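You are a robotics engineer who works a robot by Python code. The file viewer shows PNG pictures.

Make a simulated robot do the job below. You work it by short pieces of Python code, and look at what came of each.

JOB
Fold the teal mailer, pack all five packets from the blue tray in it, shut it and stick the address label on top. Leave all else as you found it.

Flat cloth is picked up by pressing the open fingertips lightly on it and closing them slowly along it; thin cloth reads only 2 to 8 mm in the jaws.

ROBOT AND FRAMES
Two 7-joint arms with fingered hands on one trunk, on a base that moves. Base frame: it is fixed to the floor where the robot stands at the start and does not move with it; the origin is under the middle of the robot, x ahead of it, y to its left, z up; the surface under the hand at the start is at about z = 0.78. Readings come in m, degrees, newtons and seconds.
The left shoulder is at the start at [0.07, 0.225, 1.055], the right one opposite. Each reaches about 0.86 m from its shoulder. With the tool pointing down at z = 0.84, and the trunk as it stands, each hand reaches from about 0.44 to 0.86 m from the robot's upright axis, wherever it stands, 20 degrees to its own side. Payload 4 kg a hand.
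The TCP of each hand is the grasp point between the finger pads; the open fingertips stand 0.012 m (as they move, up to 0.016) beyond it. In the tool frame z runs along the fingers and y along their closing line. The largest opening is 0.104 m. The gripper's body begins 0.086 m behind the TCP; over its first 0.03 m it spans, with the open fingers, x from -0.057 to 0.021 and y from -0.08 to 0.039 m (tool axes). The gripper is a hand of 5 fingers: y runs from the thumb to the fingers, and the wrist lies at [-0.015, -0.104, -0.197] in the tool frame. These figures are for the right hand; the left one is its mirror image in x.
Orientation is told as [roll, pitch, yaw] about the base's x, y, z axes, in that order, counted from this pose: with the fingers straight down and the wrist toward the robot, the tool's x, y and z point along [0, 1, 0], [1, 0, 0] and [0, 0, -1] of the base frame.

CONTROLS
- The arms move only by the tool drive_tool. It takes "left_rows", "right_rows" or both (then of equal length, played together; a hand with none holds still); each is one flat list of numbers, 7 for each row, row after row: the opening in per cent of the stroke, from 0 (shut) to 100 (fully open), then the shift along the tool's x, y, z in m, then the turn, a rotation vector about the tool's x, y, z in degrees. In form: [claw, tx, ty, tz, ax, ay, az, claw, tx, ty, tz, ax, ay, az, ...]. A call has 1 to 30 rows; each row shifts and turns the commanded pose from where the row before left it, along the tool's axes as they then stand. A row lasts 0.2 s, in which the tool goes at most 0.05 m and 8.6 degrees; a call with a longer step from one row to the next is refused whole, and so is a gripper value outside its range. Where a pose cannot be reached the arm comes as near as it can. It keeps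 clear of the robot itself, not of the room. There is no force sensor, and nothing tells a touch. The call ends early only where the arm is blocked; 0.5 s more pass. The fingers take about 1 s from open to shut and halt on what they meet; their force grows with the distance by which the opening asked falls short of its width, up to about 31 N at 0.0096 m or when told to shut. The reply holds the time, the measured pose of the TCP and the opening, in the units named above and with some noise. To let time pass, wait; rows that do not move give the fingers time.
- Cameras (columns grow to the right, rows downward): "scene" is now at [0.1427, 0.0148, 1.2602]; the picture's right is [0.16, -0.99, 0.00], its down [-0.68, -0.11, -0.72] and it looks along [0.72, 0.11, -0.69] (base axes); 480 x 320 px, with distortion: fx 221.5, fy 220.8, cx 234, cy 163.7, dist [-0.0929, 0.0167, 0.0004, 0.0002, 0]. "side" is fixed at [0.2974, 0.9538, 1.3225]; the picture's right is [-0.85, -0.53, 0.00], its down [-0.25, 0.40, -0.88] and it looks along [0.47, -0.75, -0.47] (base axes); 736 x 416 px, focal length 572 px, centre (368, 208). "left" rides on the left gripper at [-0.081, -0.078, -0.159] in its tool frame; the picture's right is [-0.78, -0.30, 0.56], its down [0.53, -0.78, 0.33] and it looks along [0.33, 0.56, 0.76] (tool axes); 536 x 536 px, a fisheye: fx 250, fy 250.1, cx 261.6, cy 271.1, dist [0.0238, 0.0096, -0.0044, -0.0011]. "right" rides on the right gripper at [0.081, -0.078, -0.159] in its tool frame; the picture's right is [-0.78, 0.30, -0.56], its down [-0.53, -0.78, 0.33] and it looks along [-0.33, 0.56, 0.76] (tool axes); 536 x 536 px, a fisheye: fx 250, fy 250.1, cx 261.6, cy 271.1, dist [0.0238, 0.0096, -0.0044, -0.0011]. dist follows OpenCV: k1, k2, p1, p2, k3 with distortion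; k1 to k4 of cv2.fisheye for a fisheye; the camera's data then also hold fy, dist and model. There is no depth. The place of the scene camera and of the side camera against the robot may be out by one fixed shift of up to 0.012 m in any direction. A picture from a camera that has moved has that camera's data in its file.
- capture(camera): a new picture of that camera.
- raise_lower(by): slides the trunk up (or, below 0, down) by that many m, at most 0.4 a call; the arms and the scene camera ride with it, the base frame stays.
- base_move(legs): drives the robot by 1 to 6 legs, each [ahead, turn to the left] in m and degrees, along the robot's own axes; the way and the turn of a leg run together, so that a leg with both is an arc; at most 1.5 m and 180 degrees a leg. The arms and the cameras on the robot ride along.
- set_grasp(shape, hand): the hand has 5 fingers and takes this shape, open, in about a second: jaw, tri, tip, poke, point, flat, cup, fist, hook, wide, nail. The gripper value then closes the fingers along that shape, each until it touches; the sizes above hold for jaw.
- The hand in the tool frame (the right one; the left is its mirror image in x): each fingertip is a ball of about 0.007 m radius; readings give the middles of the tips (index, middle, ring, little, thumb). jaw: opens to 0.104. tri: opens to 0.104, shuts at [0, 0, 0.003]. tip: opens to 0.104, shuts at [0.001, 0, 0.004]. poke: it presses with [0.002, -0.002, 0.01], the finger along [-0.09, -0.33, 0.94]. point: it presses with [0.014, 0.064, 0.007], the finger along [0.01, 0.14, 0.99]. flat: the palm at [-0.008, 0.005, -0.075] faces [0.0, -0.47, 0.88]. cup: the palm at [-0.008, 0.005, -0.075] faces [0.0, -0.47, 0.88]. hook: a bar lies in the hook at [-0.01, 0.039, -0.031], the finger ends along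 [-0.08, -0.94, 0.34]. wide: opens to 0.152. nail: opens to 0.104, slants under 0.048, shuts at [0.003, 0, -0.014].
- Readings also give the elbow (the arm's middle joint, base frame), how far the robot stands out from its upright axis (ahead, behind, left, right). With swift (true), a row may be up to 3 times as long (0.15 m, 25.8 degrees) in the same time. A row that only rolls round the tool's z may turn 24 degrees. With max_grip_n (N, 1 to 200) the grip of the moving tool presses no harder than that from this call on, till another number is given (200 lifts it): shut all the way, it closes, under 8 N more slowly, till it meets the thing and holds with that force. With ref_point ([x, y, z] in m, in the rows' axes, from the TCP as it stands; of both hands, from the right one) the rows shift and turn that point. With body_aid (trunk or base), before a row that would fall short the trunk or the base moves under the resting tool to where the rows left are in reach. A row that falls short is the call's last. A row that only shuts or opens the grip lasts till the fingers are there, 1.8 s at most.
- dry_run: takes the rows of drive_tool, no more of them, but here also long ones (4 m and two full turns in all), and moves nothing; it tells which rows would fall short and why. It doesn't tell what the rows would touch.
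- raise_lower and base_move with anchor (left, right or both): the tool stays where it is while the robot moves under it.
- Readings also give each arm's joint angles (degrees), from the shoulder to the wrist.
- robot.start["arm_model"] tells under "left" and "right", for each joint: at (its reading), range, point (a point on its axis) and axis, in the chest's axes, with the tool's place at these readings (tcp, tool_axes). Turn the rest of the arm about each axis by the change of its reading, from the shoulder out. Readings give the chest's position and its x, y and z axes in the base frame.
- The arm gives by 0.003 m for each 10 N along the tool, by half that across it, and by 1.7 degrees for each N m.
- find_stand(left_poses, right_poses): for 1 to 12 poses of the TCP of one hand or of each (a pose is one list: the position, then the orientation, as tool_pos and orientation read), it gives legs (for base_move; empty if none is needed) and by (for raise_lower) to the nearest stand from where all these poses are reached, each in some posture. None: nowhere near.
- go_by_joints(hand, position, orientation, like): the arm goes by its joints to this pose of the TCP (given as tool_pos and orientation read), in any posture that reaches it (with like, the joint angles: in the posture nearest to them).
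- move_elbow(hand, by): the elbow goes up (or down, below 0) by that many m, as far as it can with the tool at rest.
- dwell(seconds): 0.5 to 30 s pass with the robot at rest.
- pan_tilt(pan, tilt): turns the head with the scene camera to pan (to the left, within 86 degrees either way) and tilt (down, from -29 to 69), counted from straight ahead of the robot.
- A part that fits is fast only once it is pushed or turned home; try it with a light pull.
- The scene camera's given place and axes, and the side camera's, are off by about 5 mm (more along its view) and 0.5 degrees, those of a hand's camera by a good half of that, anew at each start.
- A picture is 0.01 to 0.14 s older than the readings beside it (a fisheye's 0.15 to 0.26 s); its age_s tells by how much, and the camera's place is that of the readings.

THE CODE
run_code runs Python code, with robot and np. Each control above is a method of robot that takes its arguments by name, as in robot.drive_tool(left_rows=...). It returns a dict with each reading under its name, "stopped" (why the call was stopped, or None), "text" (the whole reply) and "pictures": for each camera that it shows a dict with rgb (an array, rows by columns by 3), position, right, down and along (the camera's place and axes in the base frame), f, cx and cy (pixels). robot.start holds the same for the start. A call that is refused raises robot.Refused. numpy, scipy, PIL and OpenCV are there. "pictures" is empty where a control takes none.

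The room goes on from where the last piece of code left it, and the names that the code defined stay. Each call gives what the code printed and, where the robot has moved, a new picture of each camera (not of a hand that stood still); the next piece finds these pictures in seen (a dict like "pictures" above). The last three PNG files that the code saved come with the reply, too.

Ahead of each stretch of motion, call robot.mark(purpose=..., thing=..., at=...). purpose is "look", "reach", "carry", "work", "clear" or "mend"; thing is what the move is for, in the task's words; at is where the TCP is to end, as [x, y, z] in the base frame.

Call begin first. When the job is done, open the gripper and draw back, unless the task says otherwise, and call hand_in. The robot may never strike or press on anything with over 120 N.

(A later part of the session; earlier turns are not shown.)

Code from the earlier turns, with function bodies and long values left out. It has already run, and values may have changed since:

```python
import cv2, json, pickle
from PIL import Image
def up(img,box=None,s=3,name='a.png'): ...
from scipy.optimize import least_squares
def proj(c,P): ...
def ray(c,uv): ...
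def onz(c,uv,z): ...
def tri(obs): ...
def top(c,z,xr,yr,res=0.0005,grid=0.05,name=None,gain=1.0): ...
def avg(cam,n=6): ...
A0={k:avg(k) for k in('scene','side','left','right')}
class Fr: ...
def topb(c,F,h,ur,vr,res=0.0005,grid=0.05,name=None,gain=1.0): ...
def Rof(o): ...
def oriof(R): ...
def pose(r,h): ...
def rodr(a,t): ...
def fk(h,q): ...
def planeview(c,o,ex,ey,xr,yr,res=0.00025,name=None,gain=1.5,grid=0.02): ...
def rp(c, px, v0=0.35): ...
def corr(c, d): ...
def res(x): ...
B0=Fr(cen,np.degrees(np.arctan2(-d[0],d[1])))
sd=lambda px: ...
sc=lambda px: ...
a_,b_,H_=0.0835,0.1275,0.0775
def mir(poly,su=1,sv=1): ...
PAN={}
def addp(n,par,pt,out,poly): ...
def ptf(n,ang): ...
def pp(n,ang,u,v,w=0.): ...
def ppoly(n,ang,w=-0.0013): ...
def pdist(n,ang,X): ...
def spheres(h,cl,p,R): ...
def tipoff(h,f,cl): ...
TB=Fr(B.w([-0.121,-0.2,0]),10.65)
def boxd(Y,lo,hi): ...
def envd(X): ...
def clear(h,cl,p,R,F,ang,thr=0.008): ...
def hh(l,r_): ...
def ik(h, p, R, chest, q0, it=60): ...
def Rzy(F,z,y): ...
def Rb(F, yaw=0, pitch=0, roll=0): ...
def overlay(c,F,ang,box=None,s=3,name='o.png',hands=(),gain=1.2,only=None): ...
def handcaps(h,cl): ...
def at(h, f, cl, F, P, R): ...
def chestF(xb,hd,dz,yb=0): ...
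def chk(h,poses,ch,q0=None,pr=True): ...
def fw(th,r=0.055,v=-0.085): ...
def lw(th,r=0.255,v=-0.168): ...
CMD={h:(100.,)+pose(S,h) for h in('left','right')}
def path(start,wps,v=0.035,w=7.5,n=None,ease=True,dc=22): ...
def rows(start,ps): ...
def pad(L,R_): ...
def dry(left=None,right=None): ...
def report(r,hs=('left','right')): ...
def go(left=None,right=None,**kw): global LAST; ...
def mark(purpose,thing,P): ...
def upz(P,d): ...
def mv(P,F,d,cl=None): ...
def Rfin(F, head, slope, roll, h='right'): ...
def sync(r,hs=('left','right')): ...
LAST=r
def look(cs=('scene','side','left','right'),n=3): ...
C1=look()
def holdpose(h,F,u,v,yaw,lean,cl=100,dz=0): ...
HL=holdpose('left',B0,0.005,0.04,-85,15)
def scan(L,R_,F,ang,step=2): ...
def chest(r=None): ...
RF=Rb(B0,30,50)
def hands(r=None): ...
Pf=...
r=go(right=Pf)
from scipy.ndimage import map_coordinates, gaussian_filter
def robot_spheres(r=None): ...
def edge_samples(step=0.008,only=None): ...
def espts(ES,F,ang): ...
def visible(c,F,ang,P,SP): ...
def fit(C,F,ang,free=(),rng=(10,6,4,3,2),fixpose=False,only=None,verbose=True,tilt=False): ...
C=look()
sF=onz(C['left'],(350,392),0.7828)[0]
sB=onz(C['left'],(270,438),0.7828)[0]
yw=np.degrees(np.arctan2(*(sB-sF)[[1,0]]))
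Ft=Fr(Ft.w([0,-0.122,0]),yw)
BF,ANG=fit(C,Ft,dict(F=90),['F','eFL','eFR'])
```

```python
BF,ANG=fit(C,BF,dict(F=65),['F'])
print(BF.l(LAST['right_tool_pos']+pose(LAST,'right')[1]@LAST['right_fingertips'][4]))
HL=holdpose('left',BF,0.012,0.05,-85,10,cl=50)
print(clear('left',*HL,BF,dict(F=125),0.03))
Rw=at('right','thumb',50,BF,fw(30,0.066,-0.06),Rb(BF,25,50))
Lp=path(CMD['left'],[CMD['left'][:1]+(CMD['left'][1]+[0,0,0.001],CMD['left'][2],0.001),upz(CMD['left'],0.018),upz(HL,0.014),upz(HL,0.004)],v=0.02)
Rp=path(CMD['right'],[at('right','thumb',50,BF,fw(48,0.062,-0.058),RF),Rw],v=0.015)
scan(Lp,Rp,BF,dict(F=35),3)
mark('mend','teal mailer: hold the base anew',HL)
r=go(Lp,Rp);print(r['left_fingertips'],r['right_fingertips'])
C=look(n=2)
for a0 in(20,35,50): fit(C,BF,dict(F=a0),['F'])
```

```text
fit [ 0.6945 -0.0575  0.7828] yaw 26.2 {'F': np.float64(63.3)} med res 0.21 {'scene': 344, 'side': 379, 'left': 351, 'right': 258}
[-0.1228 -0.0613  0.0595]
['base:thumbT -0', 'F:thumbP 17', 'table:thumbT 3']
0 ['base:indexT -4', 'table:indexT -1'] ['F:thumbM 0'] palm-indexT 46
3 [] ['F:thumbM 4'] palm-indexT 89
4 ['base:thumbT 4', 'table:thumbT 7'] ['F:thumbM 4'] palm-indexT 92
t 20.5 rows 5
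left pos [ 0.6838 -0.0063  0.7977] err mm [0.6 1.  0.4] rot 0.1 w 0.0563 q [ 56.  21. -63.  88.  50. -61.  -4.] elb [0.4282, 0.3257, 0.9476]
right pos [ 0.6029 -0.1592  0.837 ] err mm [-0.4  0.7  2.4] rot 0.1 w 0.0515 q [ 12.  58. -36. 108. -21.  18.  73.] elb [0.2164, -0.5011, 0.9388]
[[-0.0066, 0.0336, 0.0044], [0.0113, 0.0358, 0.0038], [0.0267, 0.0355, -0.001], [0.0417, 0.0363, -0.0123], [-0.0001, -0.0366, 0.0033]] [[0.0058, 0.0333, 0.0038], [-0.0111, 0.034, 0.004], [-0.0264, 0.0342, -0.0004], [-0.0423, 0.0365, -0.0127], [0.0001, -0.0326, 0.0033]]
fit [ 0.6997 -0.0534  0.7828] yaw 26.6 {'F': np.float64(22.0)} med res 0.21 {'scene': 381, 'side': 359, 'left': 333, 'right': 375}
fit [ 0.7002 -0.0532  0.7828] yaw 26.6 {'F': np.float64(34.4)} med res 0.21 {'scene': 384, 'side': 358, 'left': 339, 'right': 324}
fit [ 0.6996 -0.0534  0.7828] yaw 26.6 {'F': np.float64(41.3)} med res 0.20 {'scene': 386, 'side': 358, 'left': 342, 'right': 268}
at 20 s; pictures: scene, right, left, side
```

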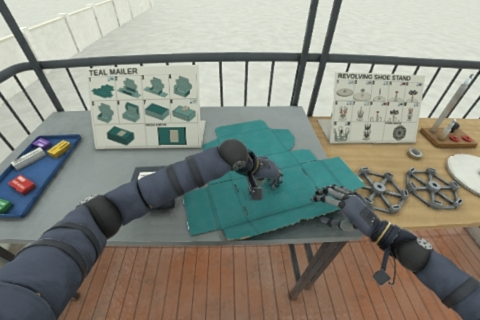

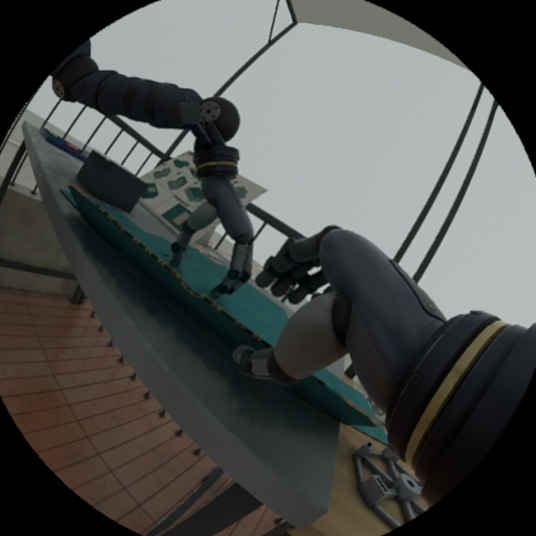

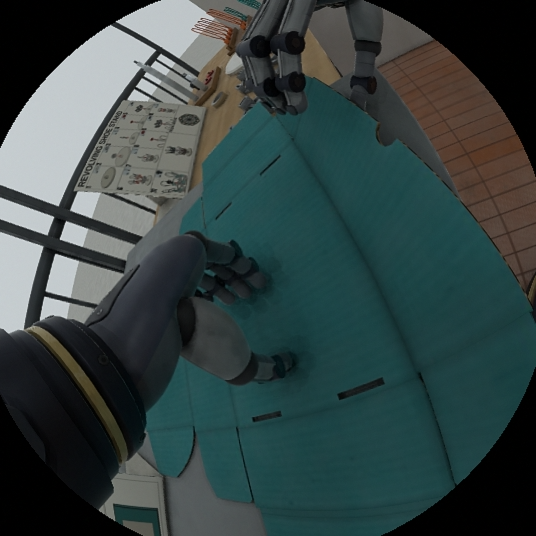

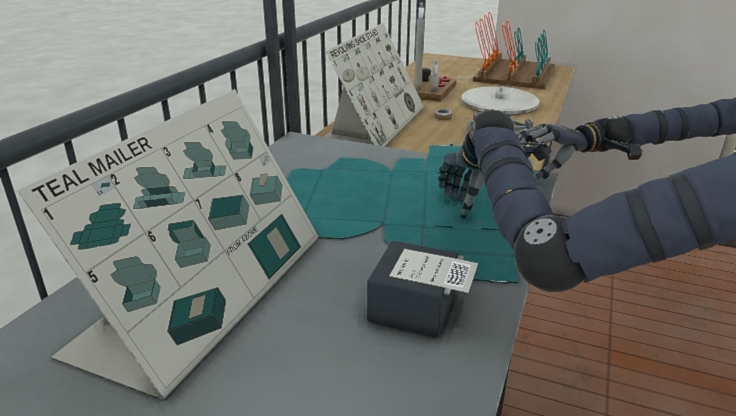

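```python
BF,ANG=fit(C,BF,dict(F=34),['F'])
overlay(C['right'],BF,ANG,(130,230,400,450),4,'o2.png',gain=2.4,only=['F'])
d=np.abs(C['side']['rgb'].astype(int)-A0['side']['rgb']).max(2)
up(np.hstack([C['side']['rgb'][150:330,200:400],np.dstack([np.clip(d*4,0,255).astype(np.uint8)]*3)[150:330,200:400]]),None,3,'o1.png')
print(clear('right',*hands()[1][1:],BF,ANG,0.02))
```

```text
fit [ 0.7001 -0.0533  0.7828] yaw 26.6 {'F': np.float64(34.1)} med res 0.21 {'scene': 383, 'side': 358, 'left': 341, 'right': 326}
['F:thumbT 7']
at 20 s; pictures: o2.png, o1.png
```

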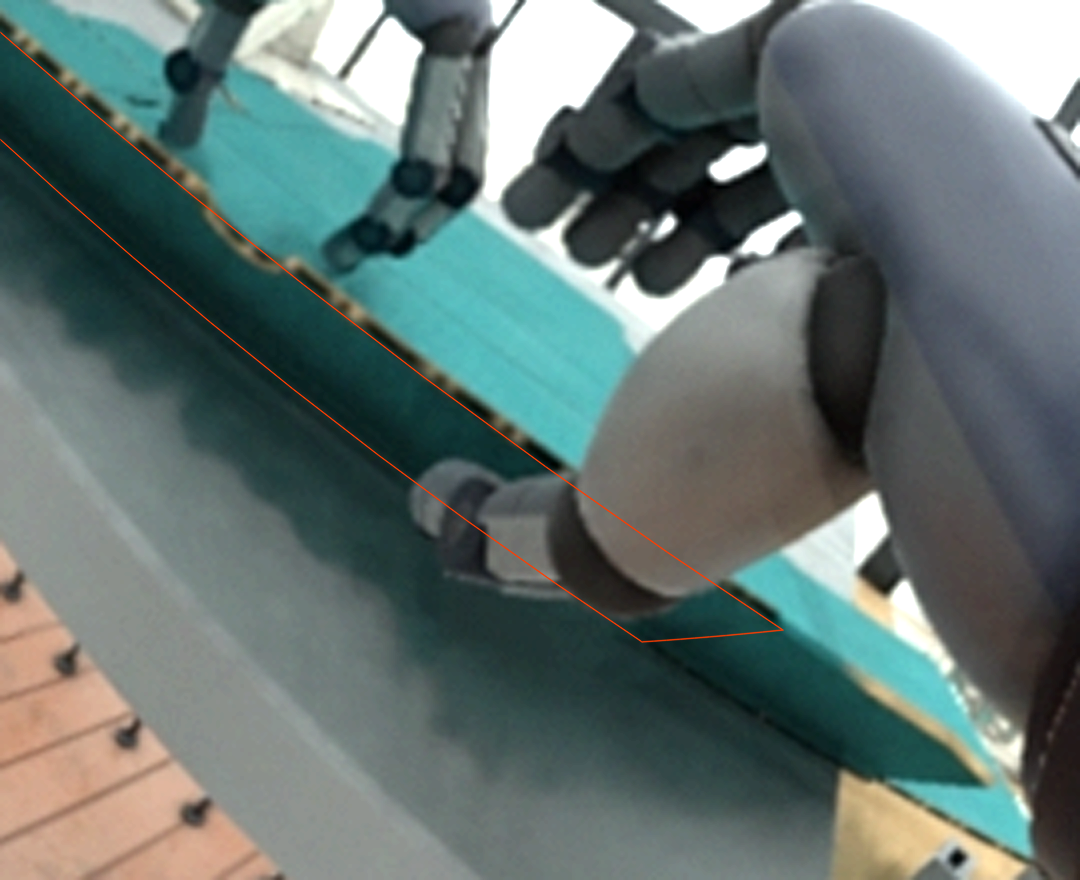

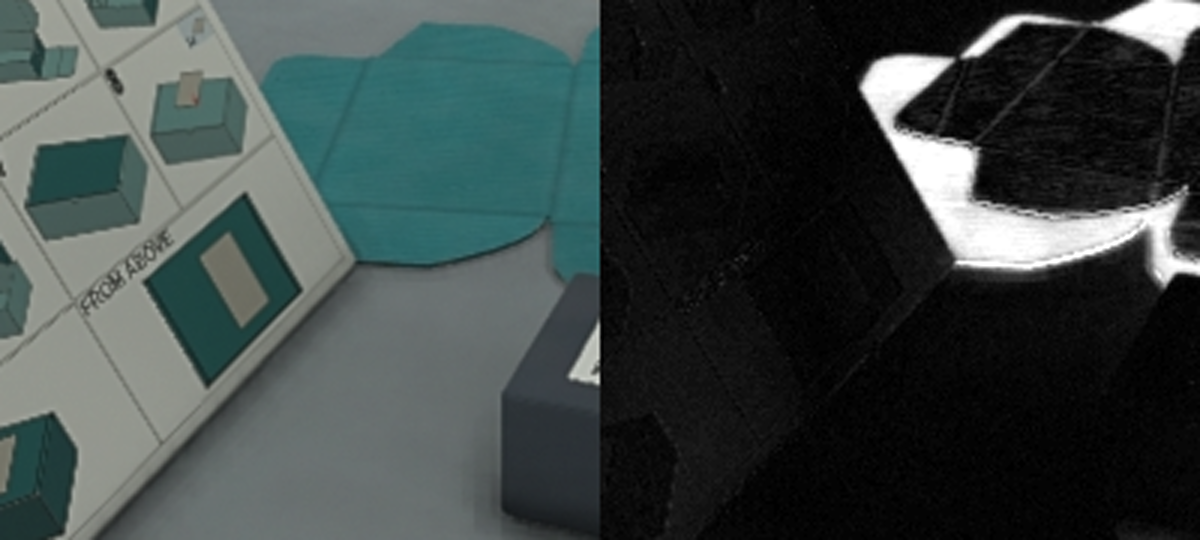

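```python
B1=Fr(B0.w([-0.045,-0.048,0]),11.65)
def relto(P,F1,F2): return (P[0],F2.w(F1.l(P[1])),F2.R@F1.R.T@P[2])
def Fmix(F1,F2,s): return Fr(F1.o*(1-s)+F2.o*s,F1.yaw*(1-s)+F2.yaw*s)
HL=holdpose('left',BF,-0.022,0.03,-25,0,cl=45)
print(clear('left',*HL,BF,dict(F=34,K=120,D=8),0.015))
Lp=path(CMD['left'],[upz(holdpose('left',BF,-0.008,0.04,-50,4,cl=47),0.012),upz(HL,0.008),upz(HL,-0.006)+(0.007,)],w=8.3)
# right hand draws back and starts turning towards the lid flap
RK=Rfin(B1,75,35,120)
Rmid=(100,B1.w([-0.06,-0.27,0.16]),Rfin(B1,55,50,55))
Rp=path(CMD['right'],[mv(CMD['right'],BF,[-0.03,-0.015,0.005],65),at('right','thumb',90,BF,[-0.21,-0.14,0.075],Rb(BF,22,40))],n=len(Lp))
scan(Lp,Rp,BF,ANG,2)
q,_=chk('right',Rp[1::3],chest(),LAST['right_joint angles']);q2,_=chk('left',Lp[1::3]+[relto(HL,BF,B1)],chest(),LAST['left_joint angles'])
Pk0=at('right','index',100,B1,[0.245,-0.173,-0.022],RK)
Rp2=path(Rp[-1],[Rmid,mv(Pk0,B1,[-0.02,-0.05,0.08]),mv(Pk0,B1,[0,-0.03,0.005]),Pk0]);print(len(Rp2),clear('right',*Pk0,B1,ANG,0.015))
chk('right',Rp2[1::3]+[Pk0],chest(),q)
print(robot.dry_run(right_rows=rows(CMD['right'],(Rp+Rp2)[1::2]+[Pk0]))['text'].split('\n')[0])
```

```text
['base:thumbT -0', 'K:littleP 2', 'D:palm -3', 'T:wrist -9', 'table:thumbT 3']
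0 ['base:thumbT 6'] [] palm-indexT 103
2 [] [] cam-indexP 122
4 [] [] cam-indexP 105
6 [] [] cam-indexP 83
8 [] [] cam-indexM 64
10 ['base:thumbT 1', 'table:thumbT 4'] [] cam-indexM 63
11 ['base:thumbT -6', 'table:thumbT -3'] [] cam-indexT 67
   [  6.  60. -31. 110. -19.  19.  71.] err 0 mm 0 deg elbow [ 0.2  -0.51  0.94]
   [  3.  63. -27. 110. -17.  22.  71.] err 0 mm 0 deg elbow [ 0.19 -0.52  0.96]
   [  5.  69. -27. 111. -16.  21.  74.] err 0 mm 0 deg elbow [ 0.19 -0.53  0.99]
   [ 15.  76. -34. 113. -20.  18.  86.] err 0 mm 0 deg elbow [ 0.2  -0.54  1.03]
   [ 54.  19. -62.  91.  40. -67.  13.] err 0 mm 0 deg elbow [0.43 0.31 0.94]
   [ 52.  14. -59.  92.  27. -77.  33.] err 0 mm 0 deg elbow [0.42 0.29 0.92]
   [ 49.   7. -59.  91.  14. -89.  54.] err 0 mm 0 deg elbow [0.42 0.25 0.91]
   [ 48.   5. -59.  89.  11. -91.  60.] err 0 mm 0 deg elbow [0.41 0.24 0.9 ]
   [ 46.   2. -65.  96.  12. -90.  56.] err 0 mm 0 deg elbow [0.41 0.22 0.89]
19 ['fR:indexM -2', 'table:indexT 11', 'table2:ringT 9', 'parts:littleM 1']
   [ 15.  88. -33. 108.  -7.  22.  94.] err 0 mm 0 deg elbow [ 0.18 -0.55  1.1 ]
   [ 11.  95. -28. 100.  -7.  27. 115.] err 0 mm 0 deg elbow [ 0.18 -0.55  1.14]
   [-25. 105.  -0.  96.   7.  24. 126.] err 0 mm 0 deg elbow [ 0.22 -0.54  1.19]
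   [-54. 128.  15.  81.  26.  25. 147.] err 0 mm 0 deg elbow [ 0.34 -0.48  1.22]
   [-64. 145.  16.  70.  32.  21. 170.] err 22 mm 7 deg elbow [ 0.42 -0.41  1.22]
   [-64. 145.  19.  80.  33.   5. 170.] err 82 mm 14 deg elbow [ 0.42 -0.41  1.22]
   [-64. 145.  21.  85.  33.   0. 170.] err 106 mm 13 deg elbow [ 0.42 -0.41  1.22]
right hand would fall short: row 13, 14, 15, 16 (row 13: joint 1, 2 at its end (1 is at the shoulder); short by 0.031 m and 5.0 degrees; another posture of the arm reaches the last pose; with body_aid the robot looks for a place from which the rows are in reach)
at 20 s; pictures: scene, side
```

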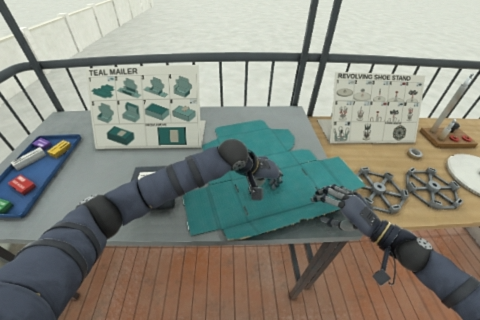

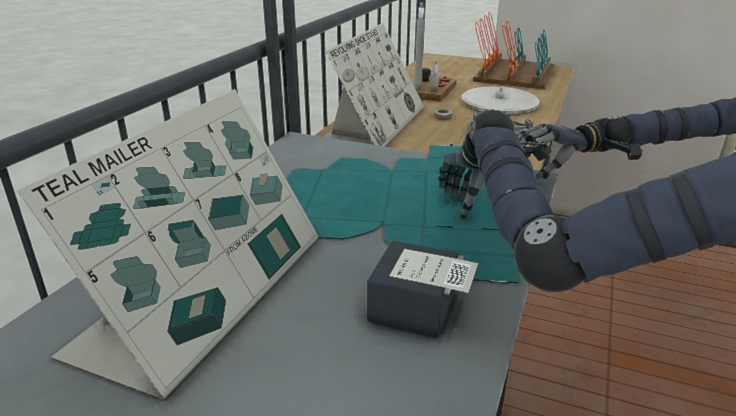

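```python
topb(C1['right'],B0,-0.045,(-0.15,0.42),(-0.65,-0.1),res=0.0008,name='o1.png',gain=1.8)
Rup=(100,B1.w([-0.10,-0.22,0.13]),Rb(B1,20,15))
Rp=path(CMD['right'],[mv(CMD['right'],BF,[-0.028,-0.012,0.004],65),at('right','thumb',90,BF,[-0.20,-0.14,0.075],Rb(BF,15,35))],n=len(Lp))
Rp2=path(Rp[-1],[(100,B1.w([-0.02,-0.23,0.13]),Rb(B1,15,8,12)),mv(Pk0,B1,[-0.02,-0.045,0.08]),mv(Pk0,B1,[0,-0.03,0.005]),Pk0],w=8.3);print(len(Rp2))
q,_=chk('right',Rp[1::3]+Rp2[1::3]+[Pk0],chest(),LAST['right_joint angles'])
print(robot.dry_run(right_rows=rows(CMD['right'],(Rp+Rp2)[1::2]+[Pk0]))['text'].split('\n')[0])
```

```text
21
   [  6.  60. -31. 110. -19.  19.  71.] err 0 mm 0 deg elbow [ 0.2  -0.51  0.94]
   [  4.  63. -28. 110. -17.  21.  71.] err 0 mm 0 deg elbow [ 0.19 -0.52  0.96]
   [  7.  70. -30. 113. -16.  16.  76.] err 0 mm 0 deg elbow [ 0.19 -0.53  0.99]
   [ 30.  78. -50. 116. -36.   8. 106.] err 0 mm 0 deg elbow [ 0.21 -0.54  1.05]
   [ 46.  80. -54. 109. -75.  29. 158.] err 0 mm 0 deg elbow [ 0.22 -0.55  1.07]
   [ 57.  74. -54.  94. -78.  52. 167.] err 0 mm 0 deg elbow [ 0.26 -0.54  1.07]
   [ 107.   65. -120.   82.  -50.   41.  170.] err 0 mm 0 deg elbow [ 0.31 -0.52  1.15]
   [ 113.   48. -145.   68.  -11.   36.  170.] err 0 mm 0 deg elbow [ 0.38 -0.46  1.19]
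   [ 103.   41. -145.   56.   13.   35.  170.] err 4 mm 7 deg elbow [ 0.42 -0.43  1.16]
   [  97.   35. -145.   51.   25.   30.  170.] err 5 mm 9 deg elbow [ 0.44 -0.41  1.13]
   [  86.   27. -145.   37.   29.   32.  170.] err 6 mm 7 deg elbow [ 0.46 -0.36  1.08]
   [  87.   26. -145.   42.   29.   28.  170.] err 4 mm 6 deg elbow [ 0.46 -0.36  1.08]
right hand would fall short: row 13, 14, 15, 16, 17 (row 13: joint 3, 7 at its end (1 is at the shoulder); short by 0.04 m and 14.0 degrees; another posture of the arm reaches the last pose; with body_aid the robot looks for a place from which the rows are in reach)
at 20 s; pictures: scene, side, o1.png
```

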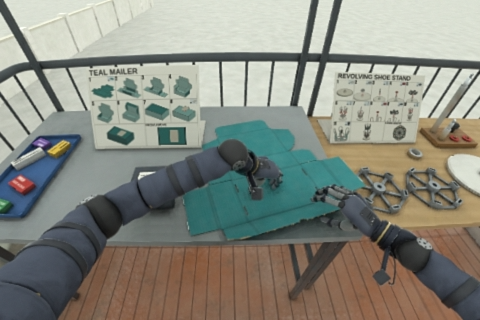

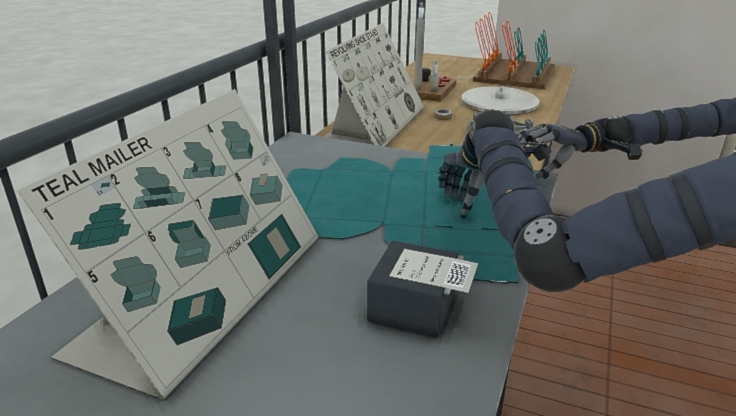

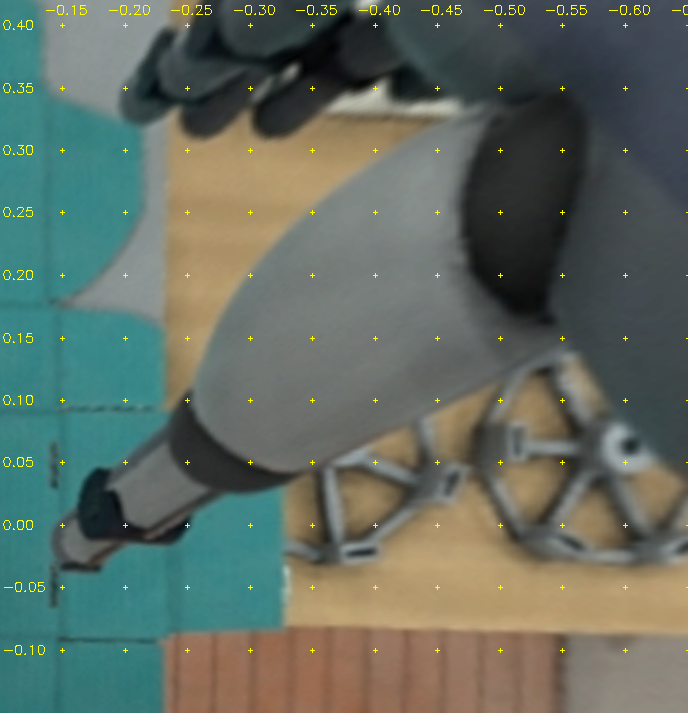

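```python
_envd=envd
def envd(X):
    D=_envd(X);Z=B0.l(X);D['parts']=np.minimum(*[np.hypot(np.maximum(np.hypot(Z[:,0]-u,Z[:,1]-v)-0.105,0),np.maximum(Z[:,2]+0.036,0)) for u,v in((0.07,-0.38),(0.065,-0.59))]);return D
Rp=path(CMD['right'],[mv(CMD['right'],BF,[-0.028,-0.012,0.004],65),at('right','thumb',100,BF,[-0.20,-0.16,0.09],Rb(BF,18,38))],n=len(Lp))
mark('reach','teal mailer: hold the base',HL)
r=go(Lp,Rp);print(r['left_fingertips'])
HLp=CMD['left']
mark('carry','teal mailer: slide to the table edge',relto(HLp,BF,B1))
ss=[0.06,0.16,0.3,0.45,0.6,0.75,0.87,0.96,1]
r=go(left=[relto(HLp,BF,Fmix(BF,B1,s)) for s in ss]);print(r['left_fingertips'])
C=look(n=2);BN,ANG=fit(C,B1,ANG,['F'],rng=(16,10,6,4,3,2));print(B1.l(BN.o))
```

```text
t 24.1 rows 12
left pos [ 0.666  -0.0373  0.7947] err mm [-1.  -1.   7.6] rot 0.4 w 0.0484 q [ 49.   6. -60.  88.  12. -90.  61.] elb [0.4203, 0.2423, 0.9102]
right pos [ 0.6265 -0.2524  0.9126] err mm [0.9 1.5 1.6] rot 0.3 w 0.0987 q [ 40.  79. -55. 111. -34.  15. 107.] elb [0.2214, -0.545, 1.0591]
[[-0.0054, 0.03, 0.0038], [0.0111, 0.0308, 0.0042], [0.0273, 0.0304, -0.0004], [0.0427, 0.0331, -0.0112], [0.0015, -0.0325, 0.0024]]
t 26.4 rows 9
left pos [ 0.5995 -0.102   0.7954] err mm [2.5 1.6 8.3] rot 0.4 w 0.0489 q [ 47.   2. -65.  96.  13. -90.  56.] elb [0.4079, 0.2178, 0.8906]
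right pos [ 0.6269 -0.2523  0.9127] err mm [1.3 1.6 1.7] rot 0.3 w 0.096 q [ 40.  79. -55. 111. -34.  15. 107.] elb [0.2214, -0.545, 1.0591]
[[-0.0054, 0.03, 0.0038], [0.0111, 0.0308, 0.0042], [0.0273, 0.0304, -0.0004], [0.0427, 0.0331, -0.0112], [0.0022, -0.0319, 0.0028]]
fit [ 0.626  -0.1309  0.7828] yaw 12.4 {'F': np.float64(26.9)} med res 0.29 {'scene': 138, 'side': 83, 'left': 128, 'right': 126}
[ 0.0009 -0.0026  0.    ]
at 31 s; pictures: scene, right, left, side
```

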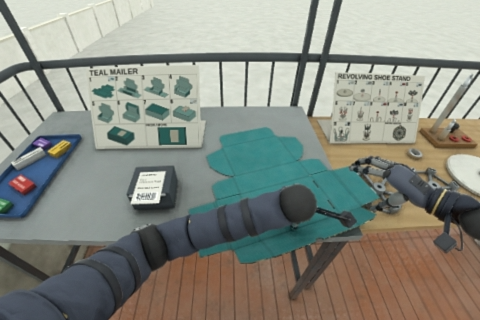

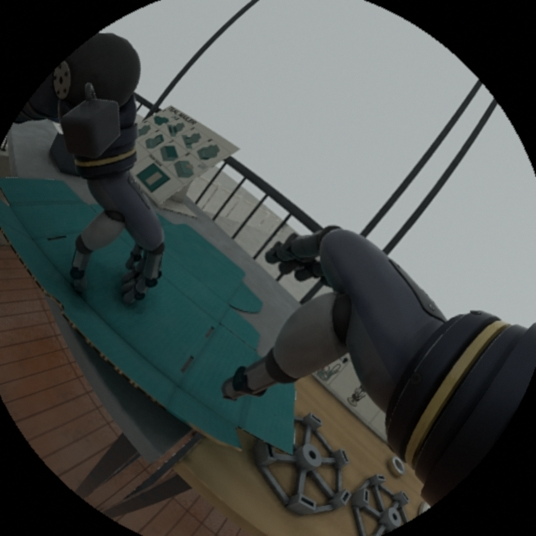

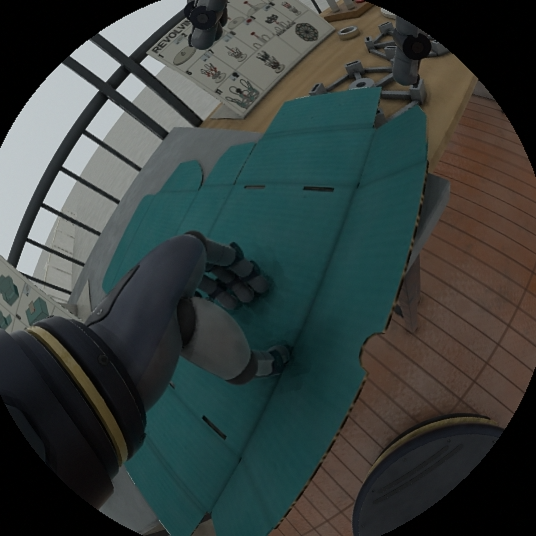

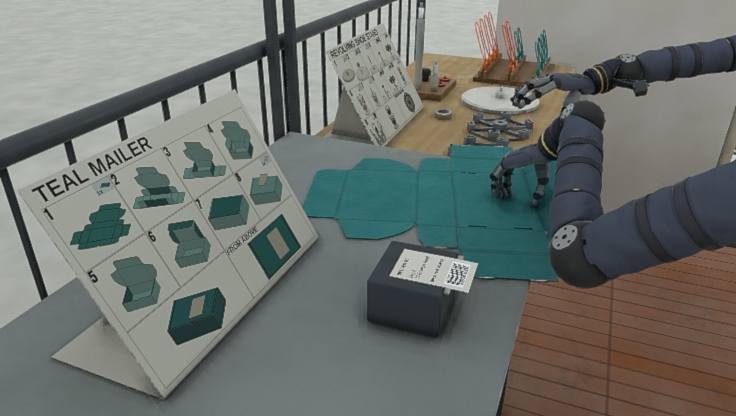

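```python
def frame_from(c,uv1,l1,uv2,l2,z=0.7828):
    a=onz(c,uv1,z)[0];b=onz(c,uv2,z)[0];l1=np.array(l1,float);l2=np.array(l2,float)
    yw=np.degrees(np.arctan2(*(b-a)[[1,0]])-np.arctan2(*(l2-l1)[[1,0]]));F=Fr((a+b)/2,yw);return Fr(F.w(np.r_[-(l1+l2)/2,0]),yw)
Ft=frame_from(C['left'],(215,427),(-0.0433,0.122),(255,186),(0.0433,-0.122));print(Ft.o,Ft.yaw)
BF2,ANG=fit(C,Ft,dict(F=32),['F'])
print('moved',BF2.o-BF.o,'hand moved',relto(HLp,BF,B1)[1]-HLp[1])
for f in(0,1,2,4): print(BF2.l(pose(LAST,'left')[0]+pose(LAST,'left')[1]@LAST['left_fingertips'][f]))
print('table edge in box',BF2.l(TB.w([[0,0,0],[0,0.4,0],[0.35,0,0]])))
im=overlay(C['scene'],BF2,ANG,(120,90,420,290),4,'o1.png')
```

```text
[ 0.6475 -0.0872  0.7828] 27.566632884826618
fit [ 0.6499 -0.0845  0.7828] yaw 27.4 {'F': np.float64(31.8)} med res 0.23 {'scene': 367, 'side': 462, 'left': 441, 'right': 393}
moved [-0.0502 -0.0312  0.    ] hand moved [-0.07   -0.0673  0.    ]
[-0.0337 -0.0161  0.0095]
[-0.0222 -0.0042  0.009 ]
[-0.012   0.0084  0.0135]
[-0.0754  0.0302  0.0091]
table edge in box [[-0.1603 -0.1496 -0.0028]
 [-0.0448  0.2333 -0.0028]
 [ 0.1748 -0.2507 -0.0028]]
at 31 s; pictures: o1.png
```

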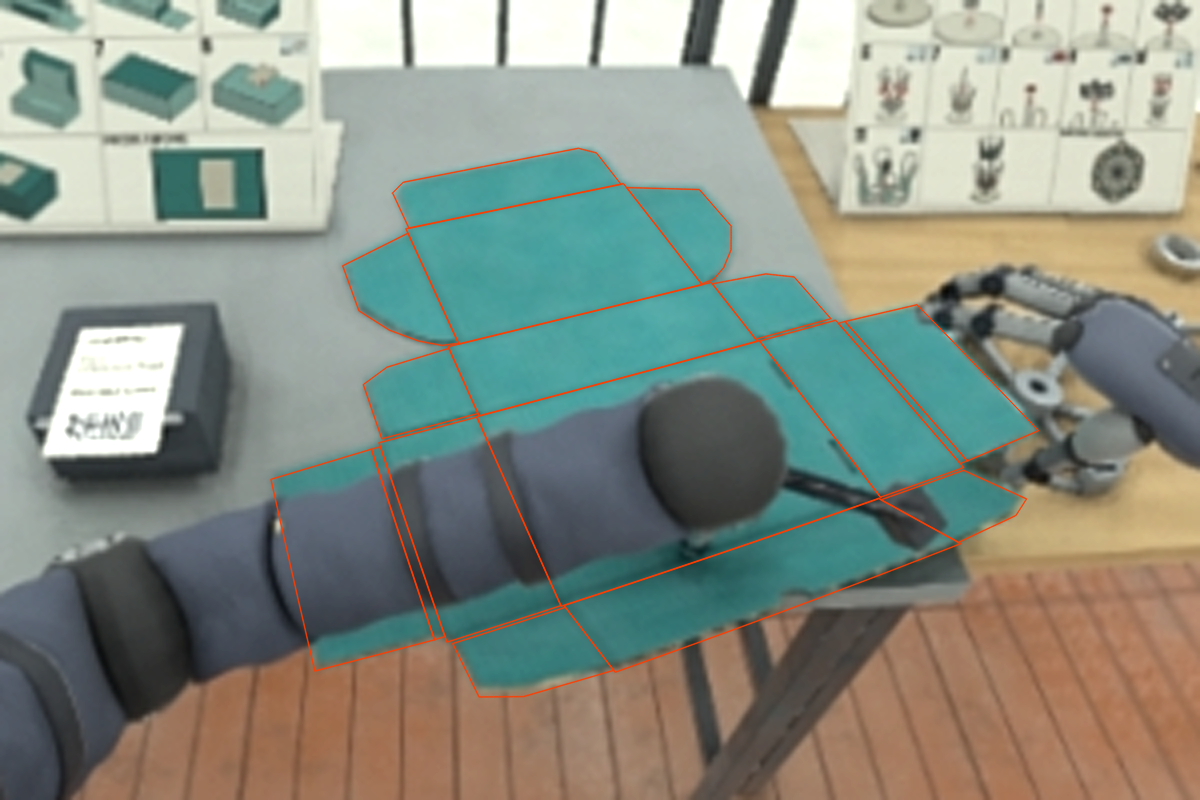

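```python
def jpath(h,q0,q1,n,cl=100):
    ch=chest();out=[]
    p0,R0_,_,_=fk(h,q0);dp=CMD[h][1]-ch.w(p0)
    for s in np.linspace(0,1,n+1)[1:]:
        p,R,_,_=fk(h,np.array(q0)*(1-s)+np.array(q1)*s);out.append((cl,ch.w(p)+dp*(1-s),ch.R@R))
    return out
def rotF(F,piv,da):
    pw=F.w(piv);G=Fr(pw,F.yaw+da);return Fr(G.w(-np.array(piv)),G.yaw)
piv=[-0.065,0.02,0]
for da in(-17,-19,-21):
    G=rotF(BF2,piv,da);print(da,G.o,G.yaw,'flap over',-TB.l(G.w([0.245,-0.186,0]))[1],'front hinge in',TB.l(G.w([-a_,0,0]))[0])
Rh=Rb(BF2,-12,-14)
Ph=at('right','index',100,BF2,[0.095,-0.245,-0.006],Rh);print(clear('right',*Ph,BF2,ANG,0.03))
Pa=upz(Ph,0.06)
q1,e=chk('right',[Pa,Ph],chest(),[70,30,-55,60,40,-90,55])
qa=ik('right',Pa[1],Pa[2],chest(),q1)[0]
J=jpath('right',LAST['right_joint angles'],qa,12)
for P in J[1::2]: print(BF2.l(P[1]),clear('right',*P,BF2,ANG,0.03),hh(CMD['left'],P))
print(robot.dry_run(right_rows=rows(CMD['right'],J+[Ph]))['text'].split('\n')[0])
```

```text
-17 [ 0.6506 -0.1046  0.7828] 10.427321273113638 flap over 0.017299265603396605 front hinge in 0.02365728980748644
-19 [ 0.6503 -0.107   0.7828] 8.427321273113638 flap over 0.027963864288532887 front hinge in 0.022973131371889315
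-21 [ 0.6499 -0.1093  0.7828] 6.4273212731136375 flap over 0.03836302456118343 front hinge in 0.022312440409259372
['sR:thumbT 24', 'tR:thumbT 20', 'iR:ringT 5', 'table:indexT 10']
   [ 70.  28. -50.  52.  58. -78.  -1.] err 0 mm 0 deg elbow [ 0.45 -0.37  1.02]
   [ 65.  27. -51.  48.  57. -71.  -3.] err 0 mm 0 deg elbow [ 0.44 -0.36  1.  ]
[-0.0291 -0.2309  0.1687] [] cam-cam 104
[ 0.008  -0.3172  0.1784] [] cam-cam 140
[ 0.0239 -0.3706  0.1546] [] cam-cam 187
[ 0.0315 -0.3731  0.1128] [] palm-cam 196
[ 0.0368 -0.324   0.0782] [] palm-cam 188
[ 0.0385 -0.2391  0.0712] [] palm-cam 184
every row is in reach
at 33 s; pictures: scene, side
```

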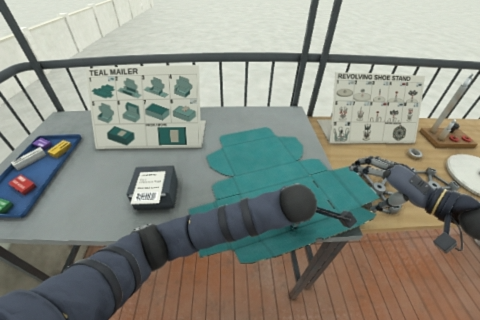

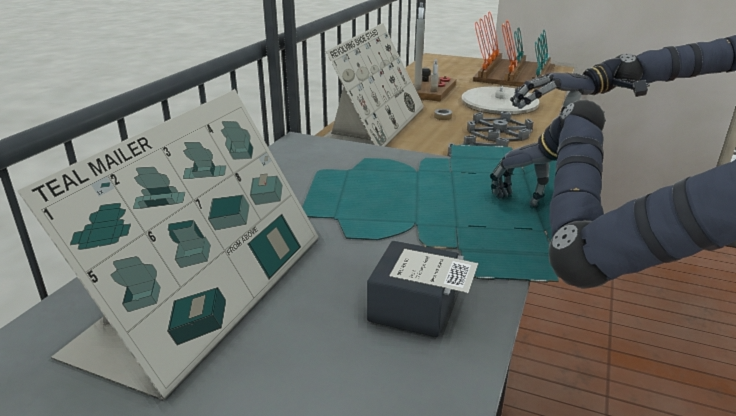

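```python
B2=rotF(BF2,piv,-19.5)
Ph=at('right','index',100,BF2,[0.097,-0.248,-0.006],Rb(BF2,-8,-14));Pa=upz(Ph,0.05)
RK=Rfin(B2,75,35,120);Pk0=at('right','index',100,B2,[0.245,-0.173,-0.022],RK)
def drytxt(h,ps,extra=[]):
    ps=list(ps)+list(extra)
    if len(ps)>30: ps=[ps[int(round(i))] for i in np.linspace(0,len(ps)-1,30)]
    return robot.dry_run(**{h+'_rows':rows(CMD[h],ps)})['text'].split('\n')[0][:260]
qn=np.array(LAST['right_joint angles'])
for s in(0.25,0.4):
    Jm=jpath('right',qn,qn*(1-s)+qa*s,4)[-1]
    for bulge in(0.0,0.5,1.0):
        pm=CMD['right'][1]*(1-s)+Pa[1]*s;W=(100,pm*(1-bulge)+Jm[1]*bulge,Jm[2])
        Rp=path(CMD['right'],[W,Pa,Ph+(0.02,)],v=0.04,w=8.2)
        print(s,bulge,len(Rp),chk('right',Rp,chest(),qn,False)[0].round(),drytxt('right',Rp,[relto(Ph,BF2,B2),upz(Pk0,0.05)]))
```

```text
0.25 0.0 21 [ 77.  30. -81.  44.  83. -60.  -6.] every row is in reach
0.25 0.5 21 [ 83.  30. -98.  44.  97. -55.  -6.] every row is in reach
0.25 1.0 22 [  91.   27. -121.   44.  118.  -47.   -9.] every row is in reach
0.4 0.0 24 [ 75.  29. -75.  44.  78. -63.  -7.] every row is in reach
0.4 0.5 24 [ 78.  30. -86.  44.  87. -59.  -6.] every row is in reach
0.4 1.0 24 [  87.   29. -111.   44.  108.  -50.   -8.] every row is in reach
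at 46 s; pictures: scene, side
```

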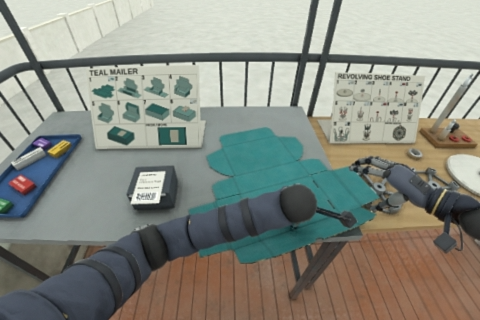

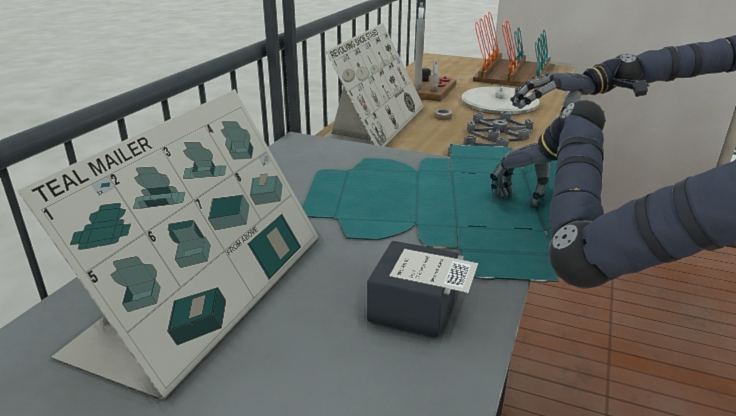

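```python
s=0.25;Jm=jpath('right',qn,qn*(1-s)+qa*s,4)[-1];W=(100,CMD['right'][1]*(1-s)+Pa[1]*s+[0,-0.01,0.01],Jm[2])
Rp=path(CMD['right'],[W,Pa,Ph+(0.02,)],v=0.04,w=8.2)
print([ (clear('right',*P,BF2,ANG,0.004),hh(CMD['left'],P)) for P in Rp[::3]+[Ph]])
Lp=[CMD['left']]*(len(Rp)-2)+[upz(CMD['left'],0.002),upz(CMD['left'],0.004)]
mark('mend','teal mailer: reach for its right edge to turn it',Ph)
r=go(Lp,Rp)
if not r['stopped']:
    Rp=[relto(Ph,BF2,rotF(BF2,piv,-21.5*s)) for s in(0.07,0.17,0.3,0.45,0.6,0.75,0.87,0.96,1)]
    mark('mend','teal mailer: turn it so the lid flap overhangs',Rp[-1])
    r=go(right=Rp);print(r['left_fingertips'],r['right_fingertips'])
    C=look(n=2);BN,ANG=fit(C,B2,ANG,['F'],rng=(16,10,6,4,3,2));print(B2.l(BN.o))
```

```text
[([], 'cam-cam 95'), ([], 'cam-cam 45'), ([], 'cam-cam 29'), ([], 'cam-cam 55'), ([], 'cam-cam 138'), ([], 'palm-cam 183'), ([], 'palm-cam 167'), ([], 'palm-cam 147')]
t 51.5 rows 21
left pos [ 0.5979 -0.1025  0.7948] err mm [0.9 1.1 3.7] rot 0.3 w 0.048 q [ 47.   2. -65.  96.  13. -90.  56.] elb [0.4081, 0.2191, 0.8928]
right pos [ 0.7994 -0.2833  0.7935] err mm [ 0.4  1.1 -0.5] rot 0.2 w 0.096 q [ 77.  30. -83.  44.  84. -60.  -6.] elb [0.4506, -0.3704, 1.0526]
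t 54.2 rows 9
left pos [ 0.5959 -0.1043  0.7949] err mm [-1.1 -0.7  3.8] rot 0.5 w 0.0456 q [ 47.   2. -66.  96.  14. -90.  57.] elb [0.408, 0.2205, 0.8978]
right pos [ 0.7155 -0.351   0.7953] err mm [ 0.4 -0.5  1.3] rot 0.1 w 0.0961 q [ 79.  52. -90.  76.  74. -59.  31.] elb [0.3784, -0.4741, 1.0706]
[[-0.0054, 0.03, 0.0038], [0.0111, 0.0308, 0.0042], [0.0273, 0.0304, -0.0004], [0.0427, 0.0331, -0.0112], [0.0002, -0.0301, 0.0041]] [[0.0058, 0.0585, 0.0029], [-0.011, 0.06, 0.0047], [-0.029, 0.0592, -0.0003], [-0.0426, 0.0571, -0.0181], [0.0002, -0.0595, 0.0027]]
fit [ 0.6328 -0.1116  0.7828] yaw 13.0 {'F': np.float64(33.9)} med res 0.21 {'scene': 447, 'side': 446, 'left': 450, 'right': 211}
[-0.0178 -0.0016  0.    ]
at 59 s; pictures: scene, right, side
```

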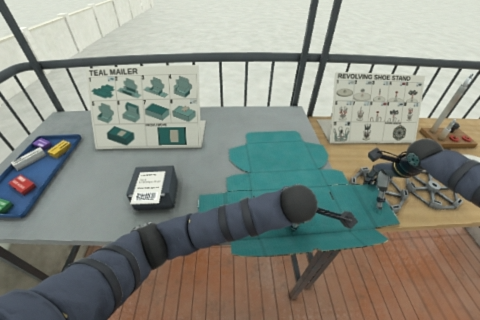

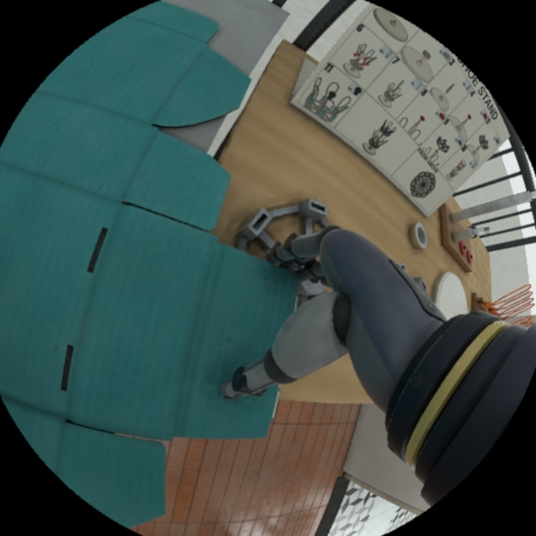

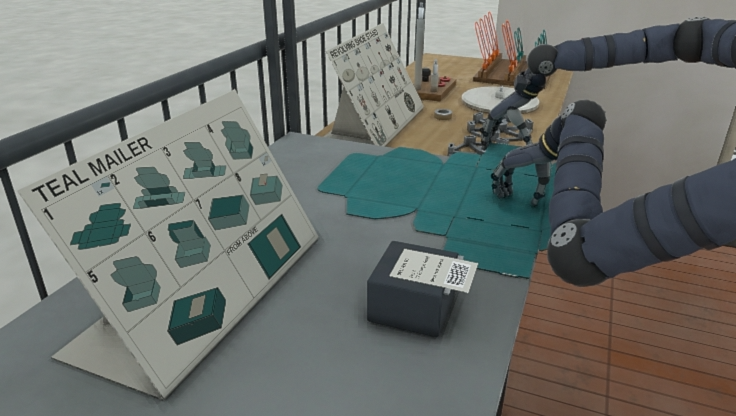

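```python
def tips(h,F,r=None):
    r=r or LAST;p,R=pose(r,h);return F.l(p+np.array(r[h+'_fingertips'])@R.T)
print('flap over',-TB.l(BN.w([0.245,-0.186,0]))[1],'front hinge in',TB.l(BN.w([[-a_,0.127,0],[-a_,-0.127,0]]))[:,0])
print(tips('left',BN));print(tips('right',BN));print(TB.l(BN.w(tips('left',BN))))
im=topb(C['right'],BN,0,(-0.2,0.42),(-0.36,0.1),res=0.0006,name='o1.png',gain=1.7)
```

```text
flap over 0.009751197385914541 front hinge in [-0.0003  0.0101]
[[-0.0098 -0.0028  0.0089]
 [-0.0017  0.0116  0.0084]
 [ 0.0051  0.0264  0.0128]
 [ 0.0142  0.0391  0.0236]
 [-0.0611  0.0289  0.0075]]
[[ 0.0824 -0.2609 -0.0044]
 [ 0.079  -0.2774 -0.0065]
 [ 0.0747 -0.2948 -0.0015]
 [ 0.0733 -0.3086  0.0163]
 [-0.0296 -0.2365  0.0242]]
[[0.0787 0.1628 0.0117]
 [0.0862 0.1776 0.0112]
 [0.0924 0.1926 0.0156]
 [0.101  0.2057 0.0264]
 [0.0261 0.1924 0.0103]]
at 59 s; pictures: o1.png
```

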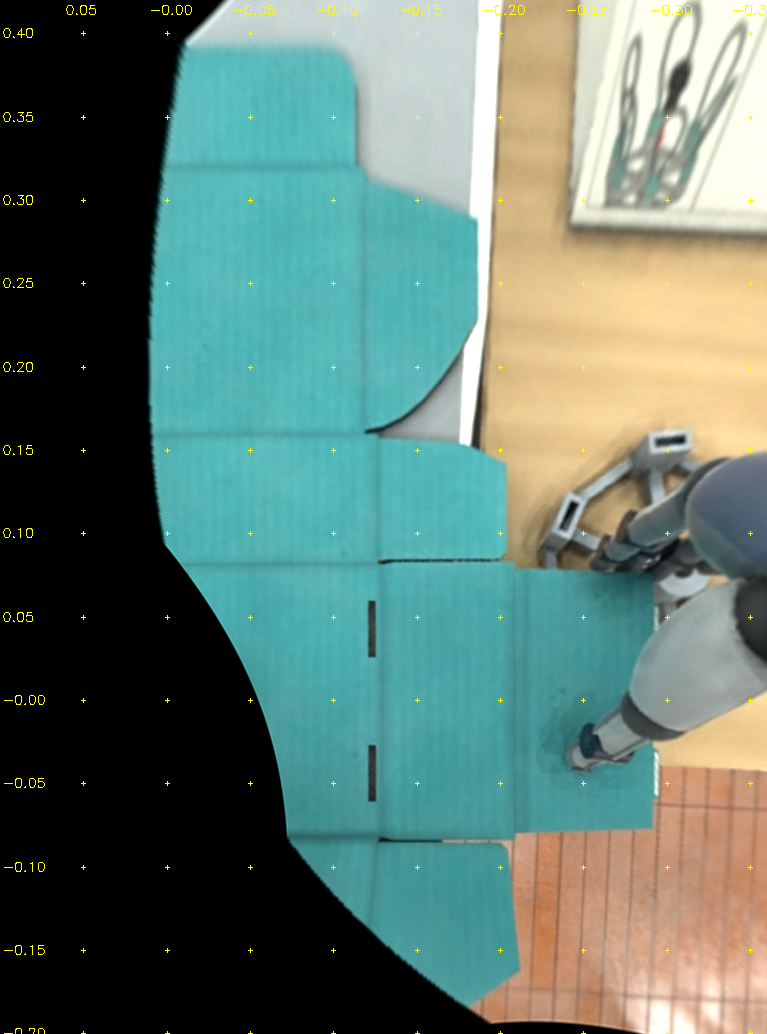

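```python
def ov_lines(c,segs,box,s,name,gain=1.3,im=None):
    if im is None: im=overlay(c,BN,None,box,s,None,gain=gain)
    for a,b in segs:
        uv=(proj(c,np.linspace(a,b,20))+0.5-box[:2])*s-0.5;cv2.polylines(im,[np.round(uv*16).astype(np.int32)],False,(255,0,255),1,cv2.LINE_AA,4)
    if name: Image.fromarray(im).save(name)
    return im
TE=[TB.w([[0,0,0],[0.7,0,0]]),TB.w([[0,0,0],[0,0.6,0]])]
a=ov_lines(C['right'],TE,np.array([150,0,330,240]),4,None,1.5);b=ov_lines(C['scene'],TE,np.array([280,100,400,260]),6,None,1.1)
Image.fromarray(np.hstack([a,b])).save('o1.png');print(BN.l(C['right']['position']))
```

```text
Traceback (most recent call last):
  File "code30", line 9, in <module>
    a=ov_lines(C['right'],TE,np.array([150,0,330,240]),4,None,1.5);b=ov_lines(C['scene'],TE,np.array([280,100,400,260]),6,None,1.1)
  File "code30", line 3, in ov_lines
    if im is None: im=overlay(c,BN,None,box,s,None,gain=gain)
                      ~~~~~~~^^^^^^^^^^^^^^^^^^^^^^^^^^^^^^^^
  File "code8", line 86, in overlay
    img=c['rgb'];x0,y0,x1,y1=box if box else (0,0,img.shape[1],img.shape[0])
                                    ^^^
ValueError: The truth value of an array with more than one element is ambiguous. Use a.any() or a.all()
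at 59 s; pictures: none, as the robot has not moved
```

```python
a=ov_lines(C['right'],TE,(150,0,330,240),4,None,1.5);b=ov_lines(C['scene'],TE,(280,100,400,260),6,None,1.1)
Image.fromarray(np.hstack([a,b])).save('o1.png');print(BN.l(C['right']['position']))
```

```text
[ 0.0124 -0.1642  0.1859]
at 59 s; pictures: o1.png
```

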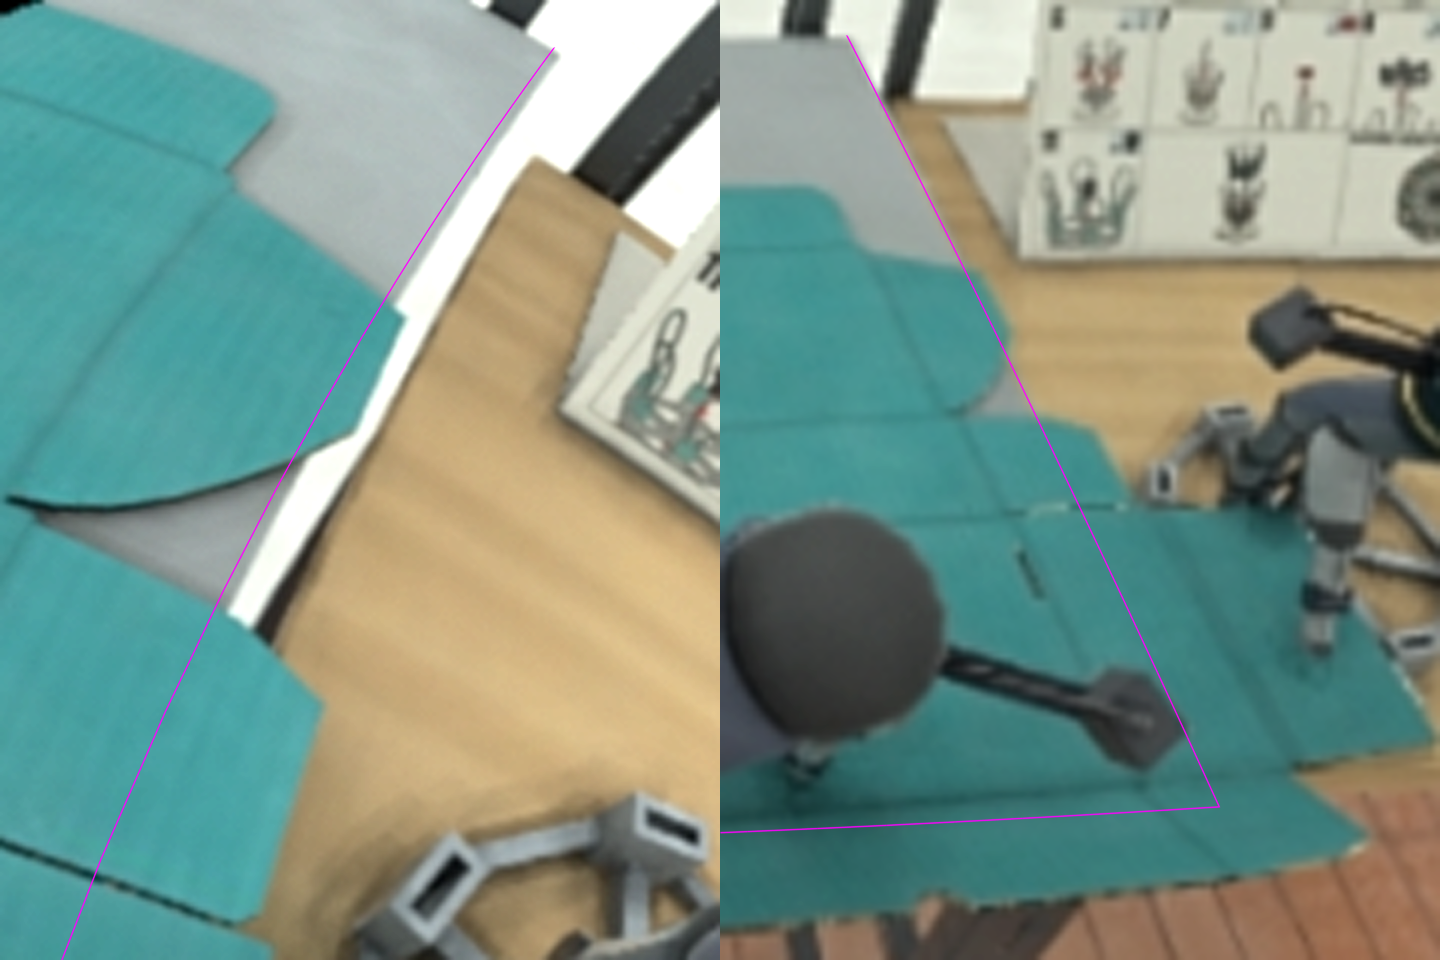

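```python
TB=Fr(TB.w([0,-0.003,0]),TB.yaw)
Rp=[mv(CMD['right'],BN,[-0.033*s,-0.004*s,0]) for s in(0.2,0.5,0.8,1)]
mark('mend','teal mailer: turn it so the lid flap overhangs',Rp[-1])
r=go(right=Rp)
C=look(n=2);BN,ANG=fit(C,Fr(BN.w([-0.006,-0.003,0]),8.3),ANG,['F'],rng=(12,8,6,4,3,2))
print('flap over',-TB.l(BN.w([0.245,-0.186,0]))[1],'front hinge in',TB.l(BN.w([[-a_,0.127,0],[-a_,-0.127,0]]))[:,0])
print(tips('left',BN));print(TB.l(BN.w(tips('left',BN)))[:,0])
```

```text
t 61.2 rows 4
left pos [ 0.5959 -0.1039  0.7946] err mm [-1.1 -0.3  3.5] rot 0.5 w 0.047 q [ 47.   2. -66.  96.  14. -90.  57.] elb [0.408, 0.2205, 0.8978]
right pos [ 0.684  -0.3617  0.7936] err mm [ 0.1  0.1 -0.4] rot 0.2 w 0.096 q [ 78.  58. -90.  84.  72. -59.  34.] elb [0.35, -0.4937, 1.0725]
fit [ 0.6207 -0.1132  0.7828] yaw 7.2 {'F': np.float64(35.0)} med res 0.22 {'scene': 420, 'side': 435, 'left': 438, 'right': 227}
flap over 0.03080672680057205 front hinge in [ 0.0006 -0.0148]
[[ 0.0027 -0.0033  0.0086]
 [ 0.0093  0.0119  0.0081]
 [ 0.0146  0.0272  0.0125]
 [ 0.0224  0.0408  0.0233]
 [-0.053   0.0233  0.0075]]
[0.0788 0.0863 0.0924 0.101  0.0248]
at 66 s; pictures: scene, right, side
```

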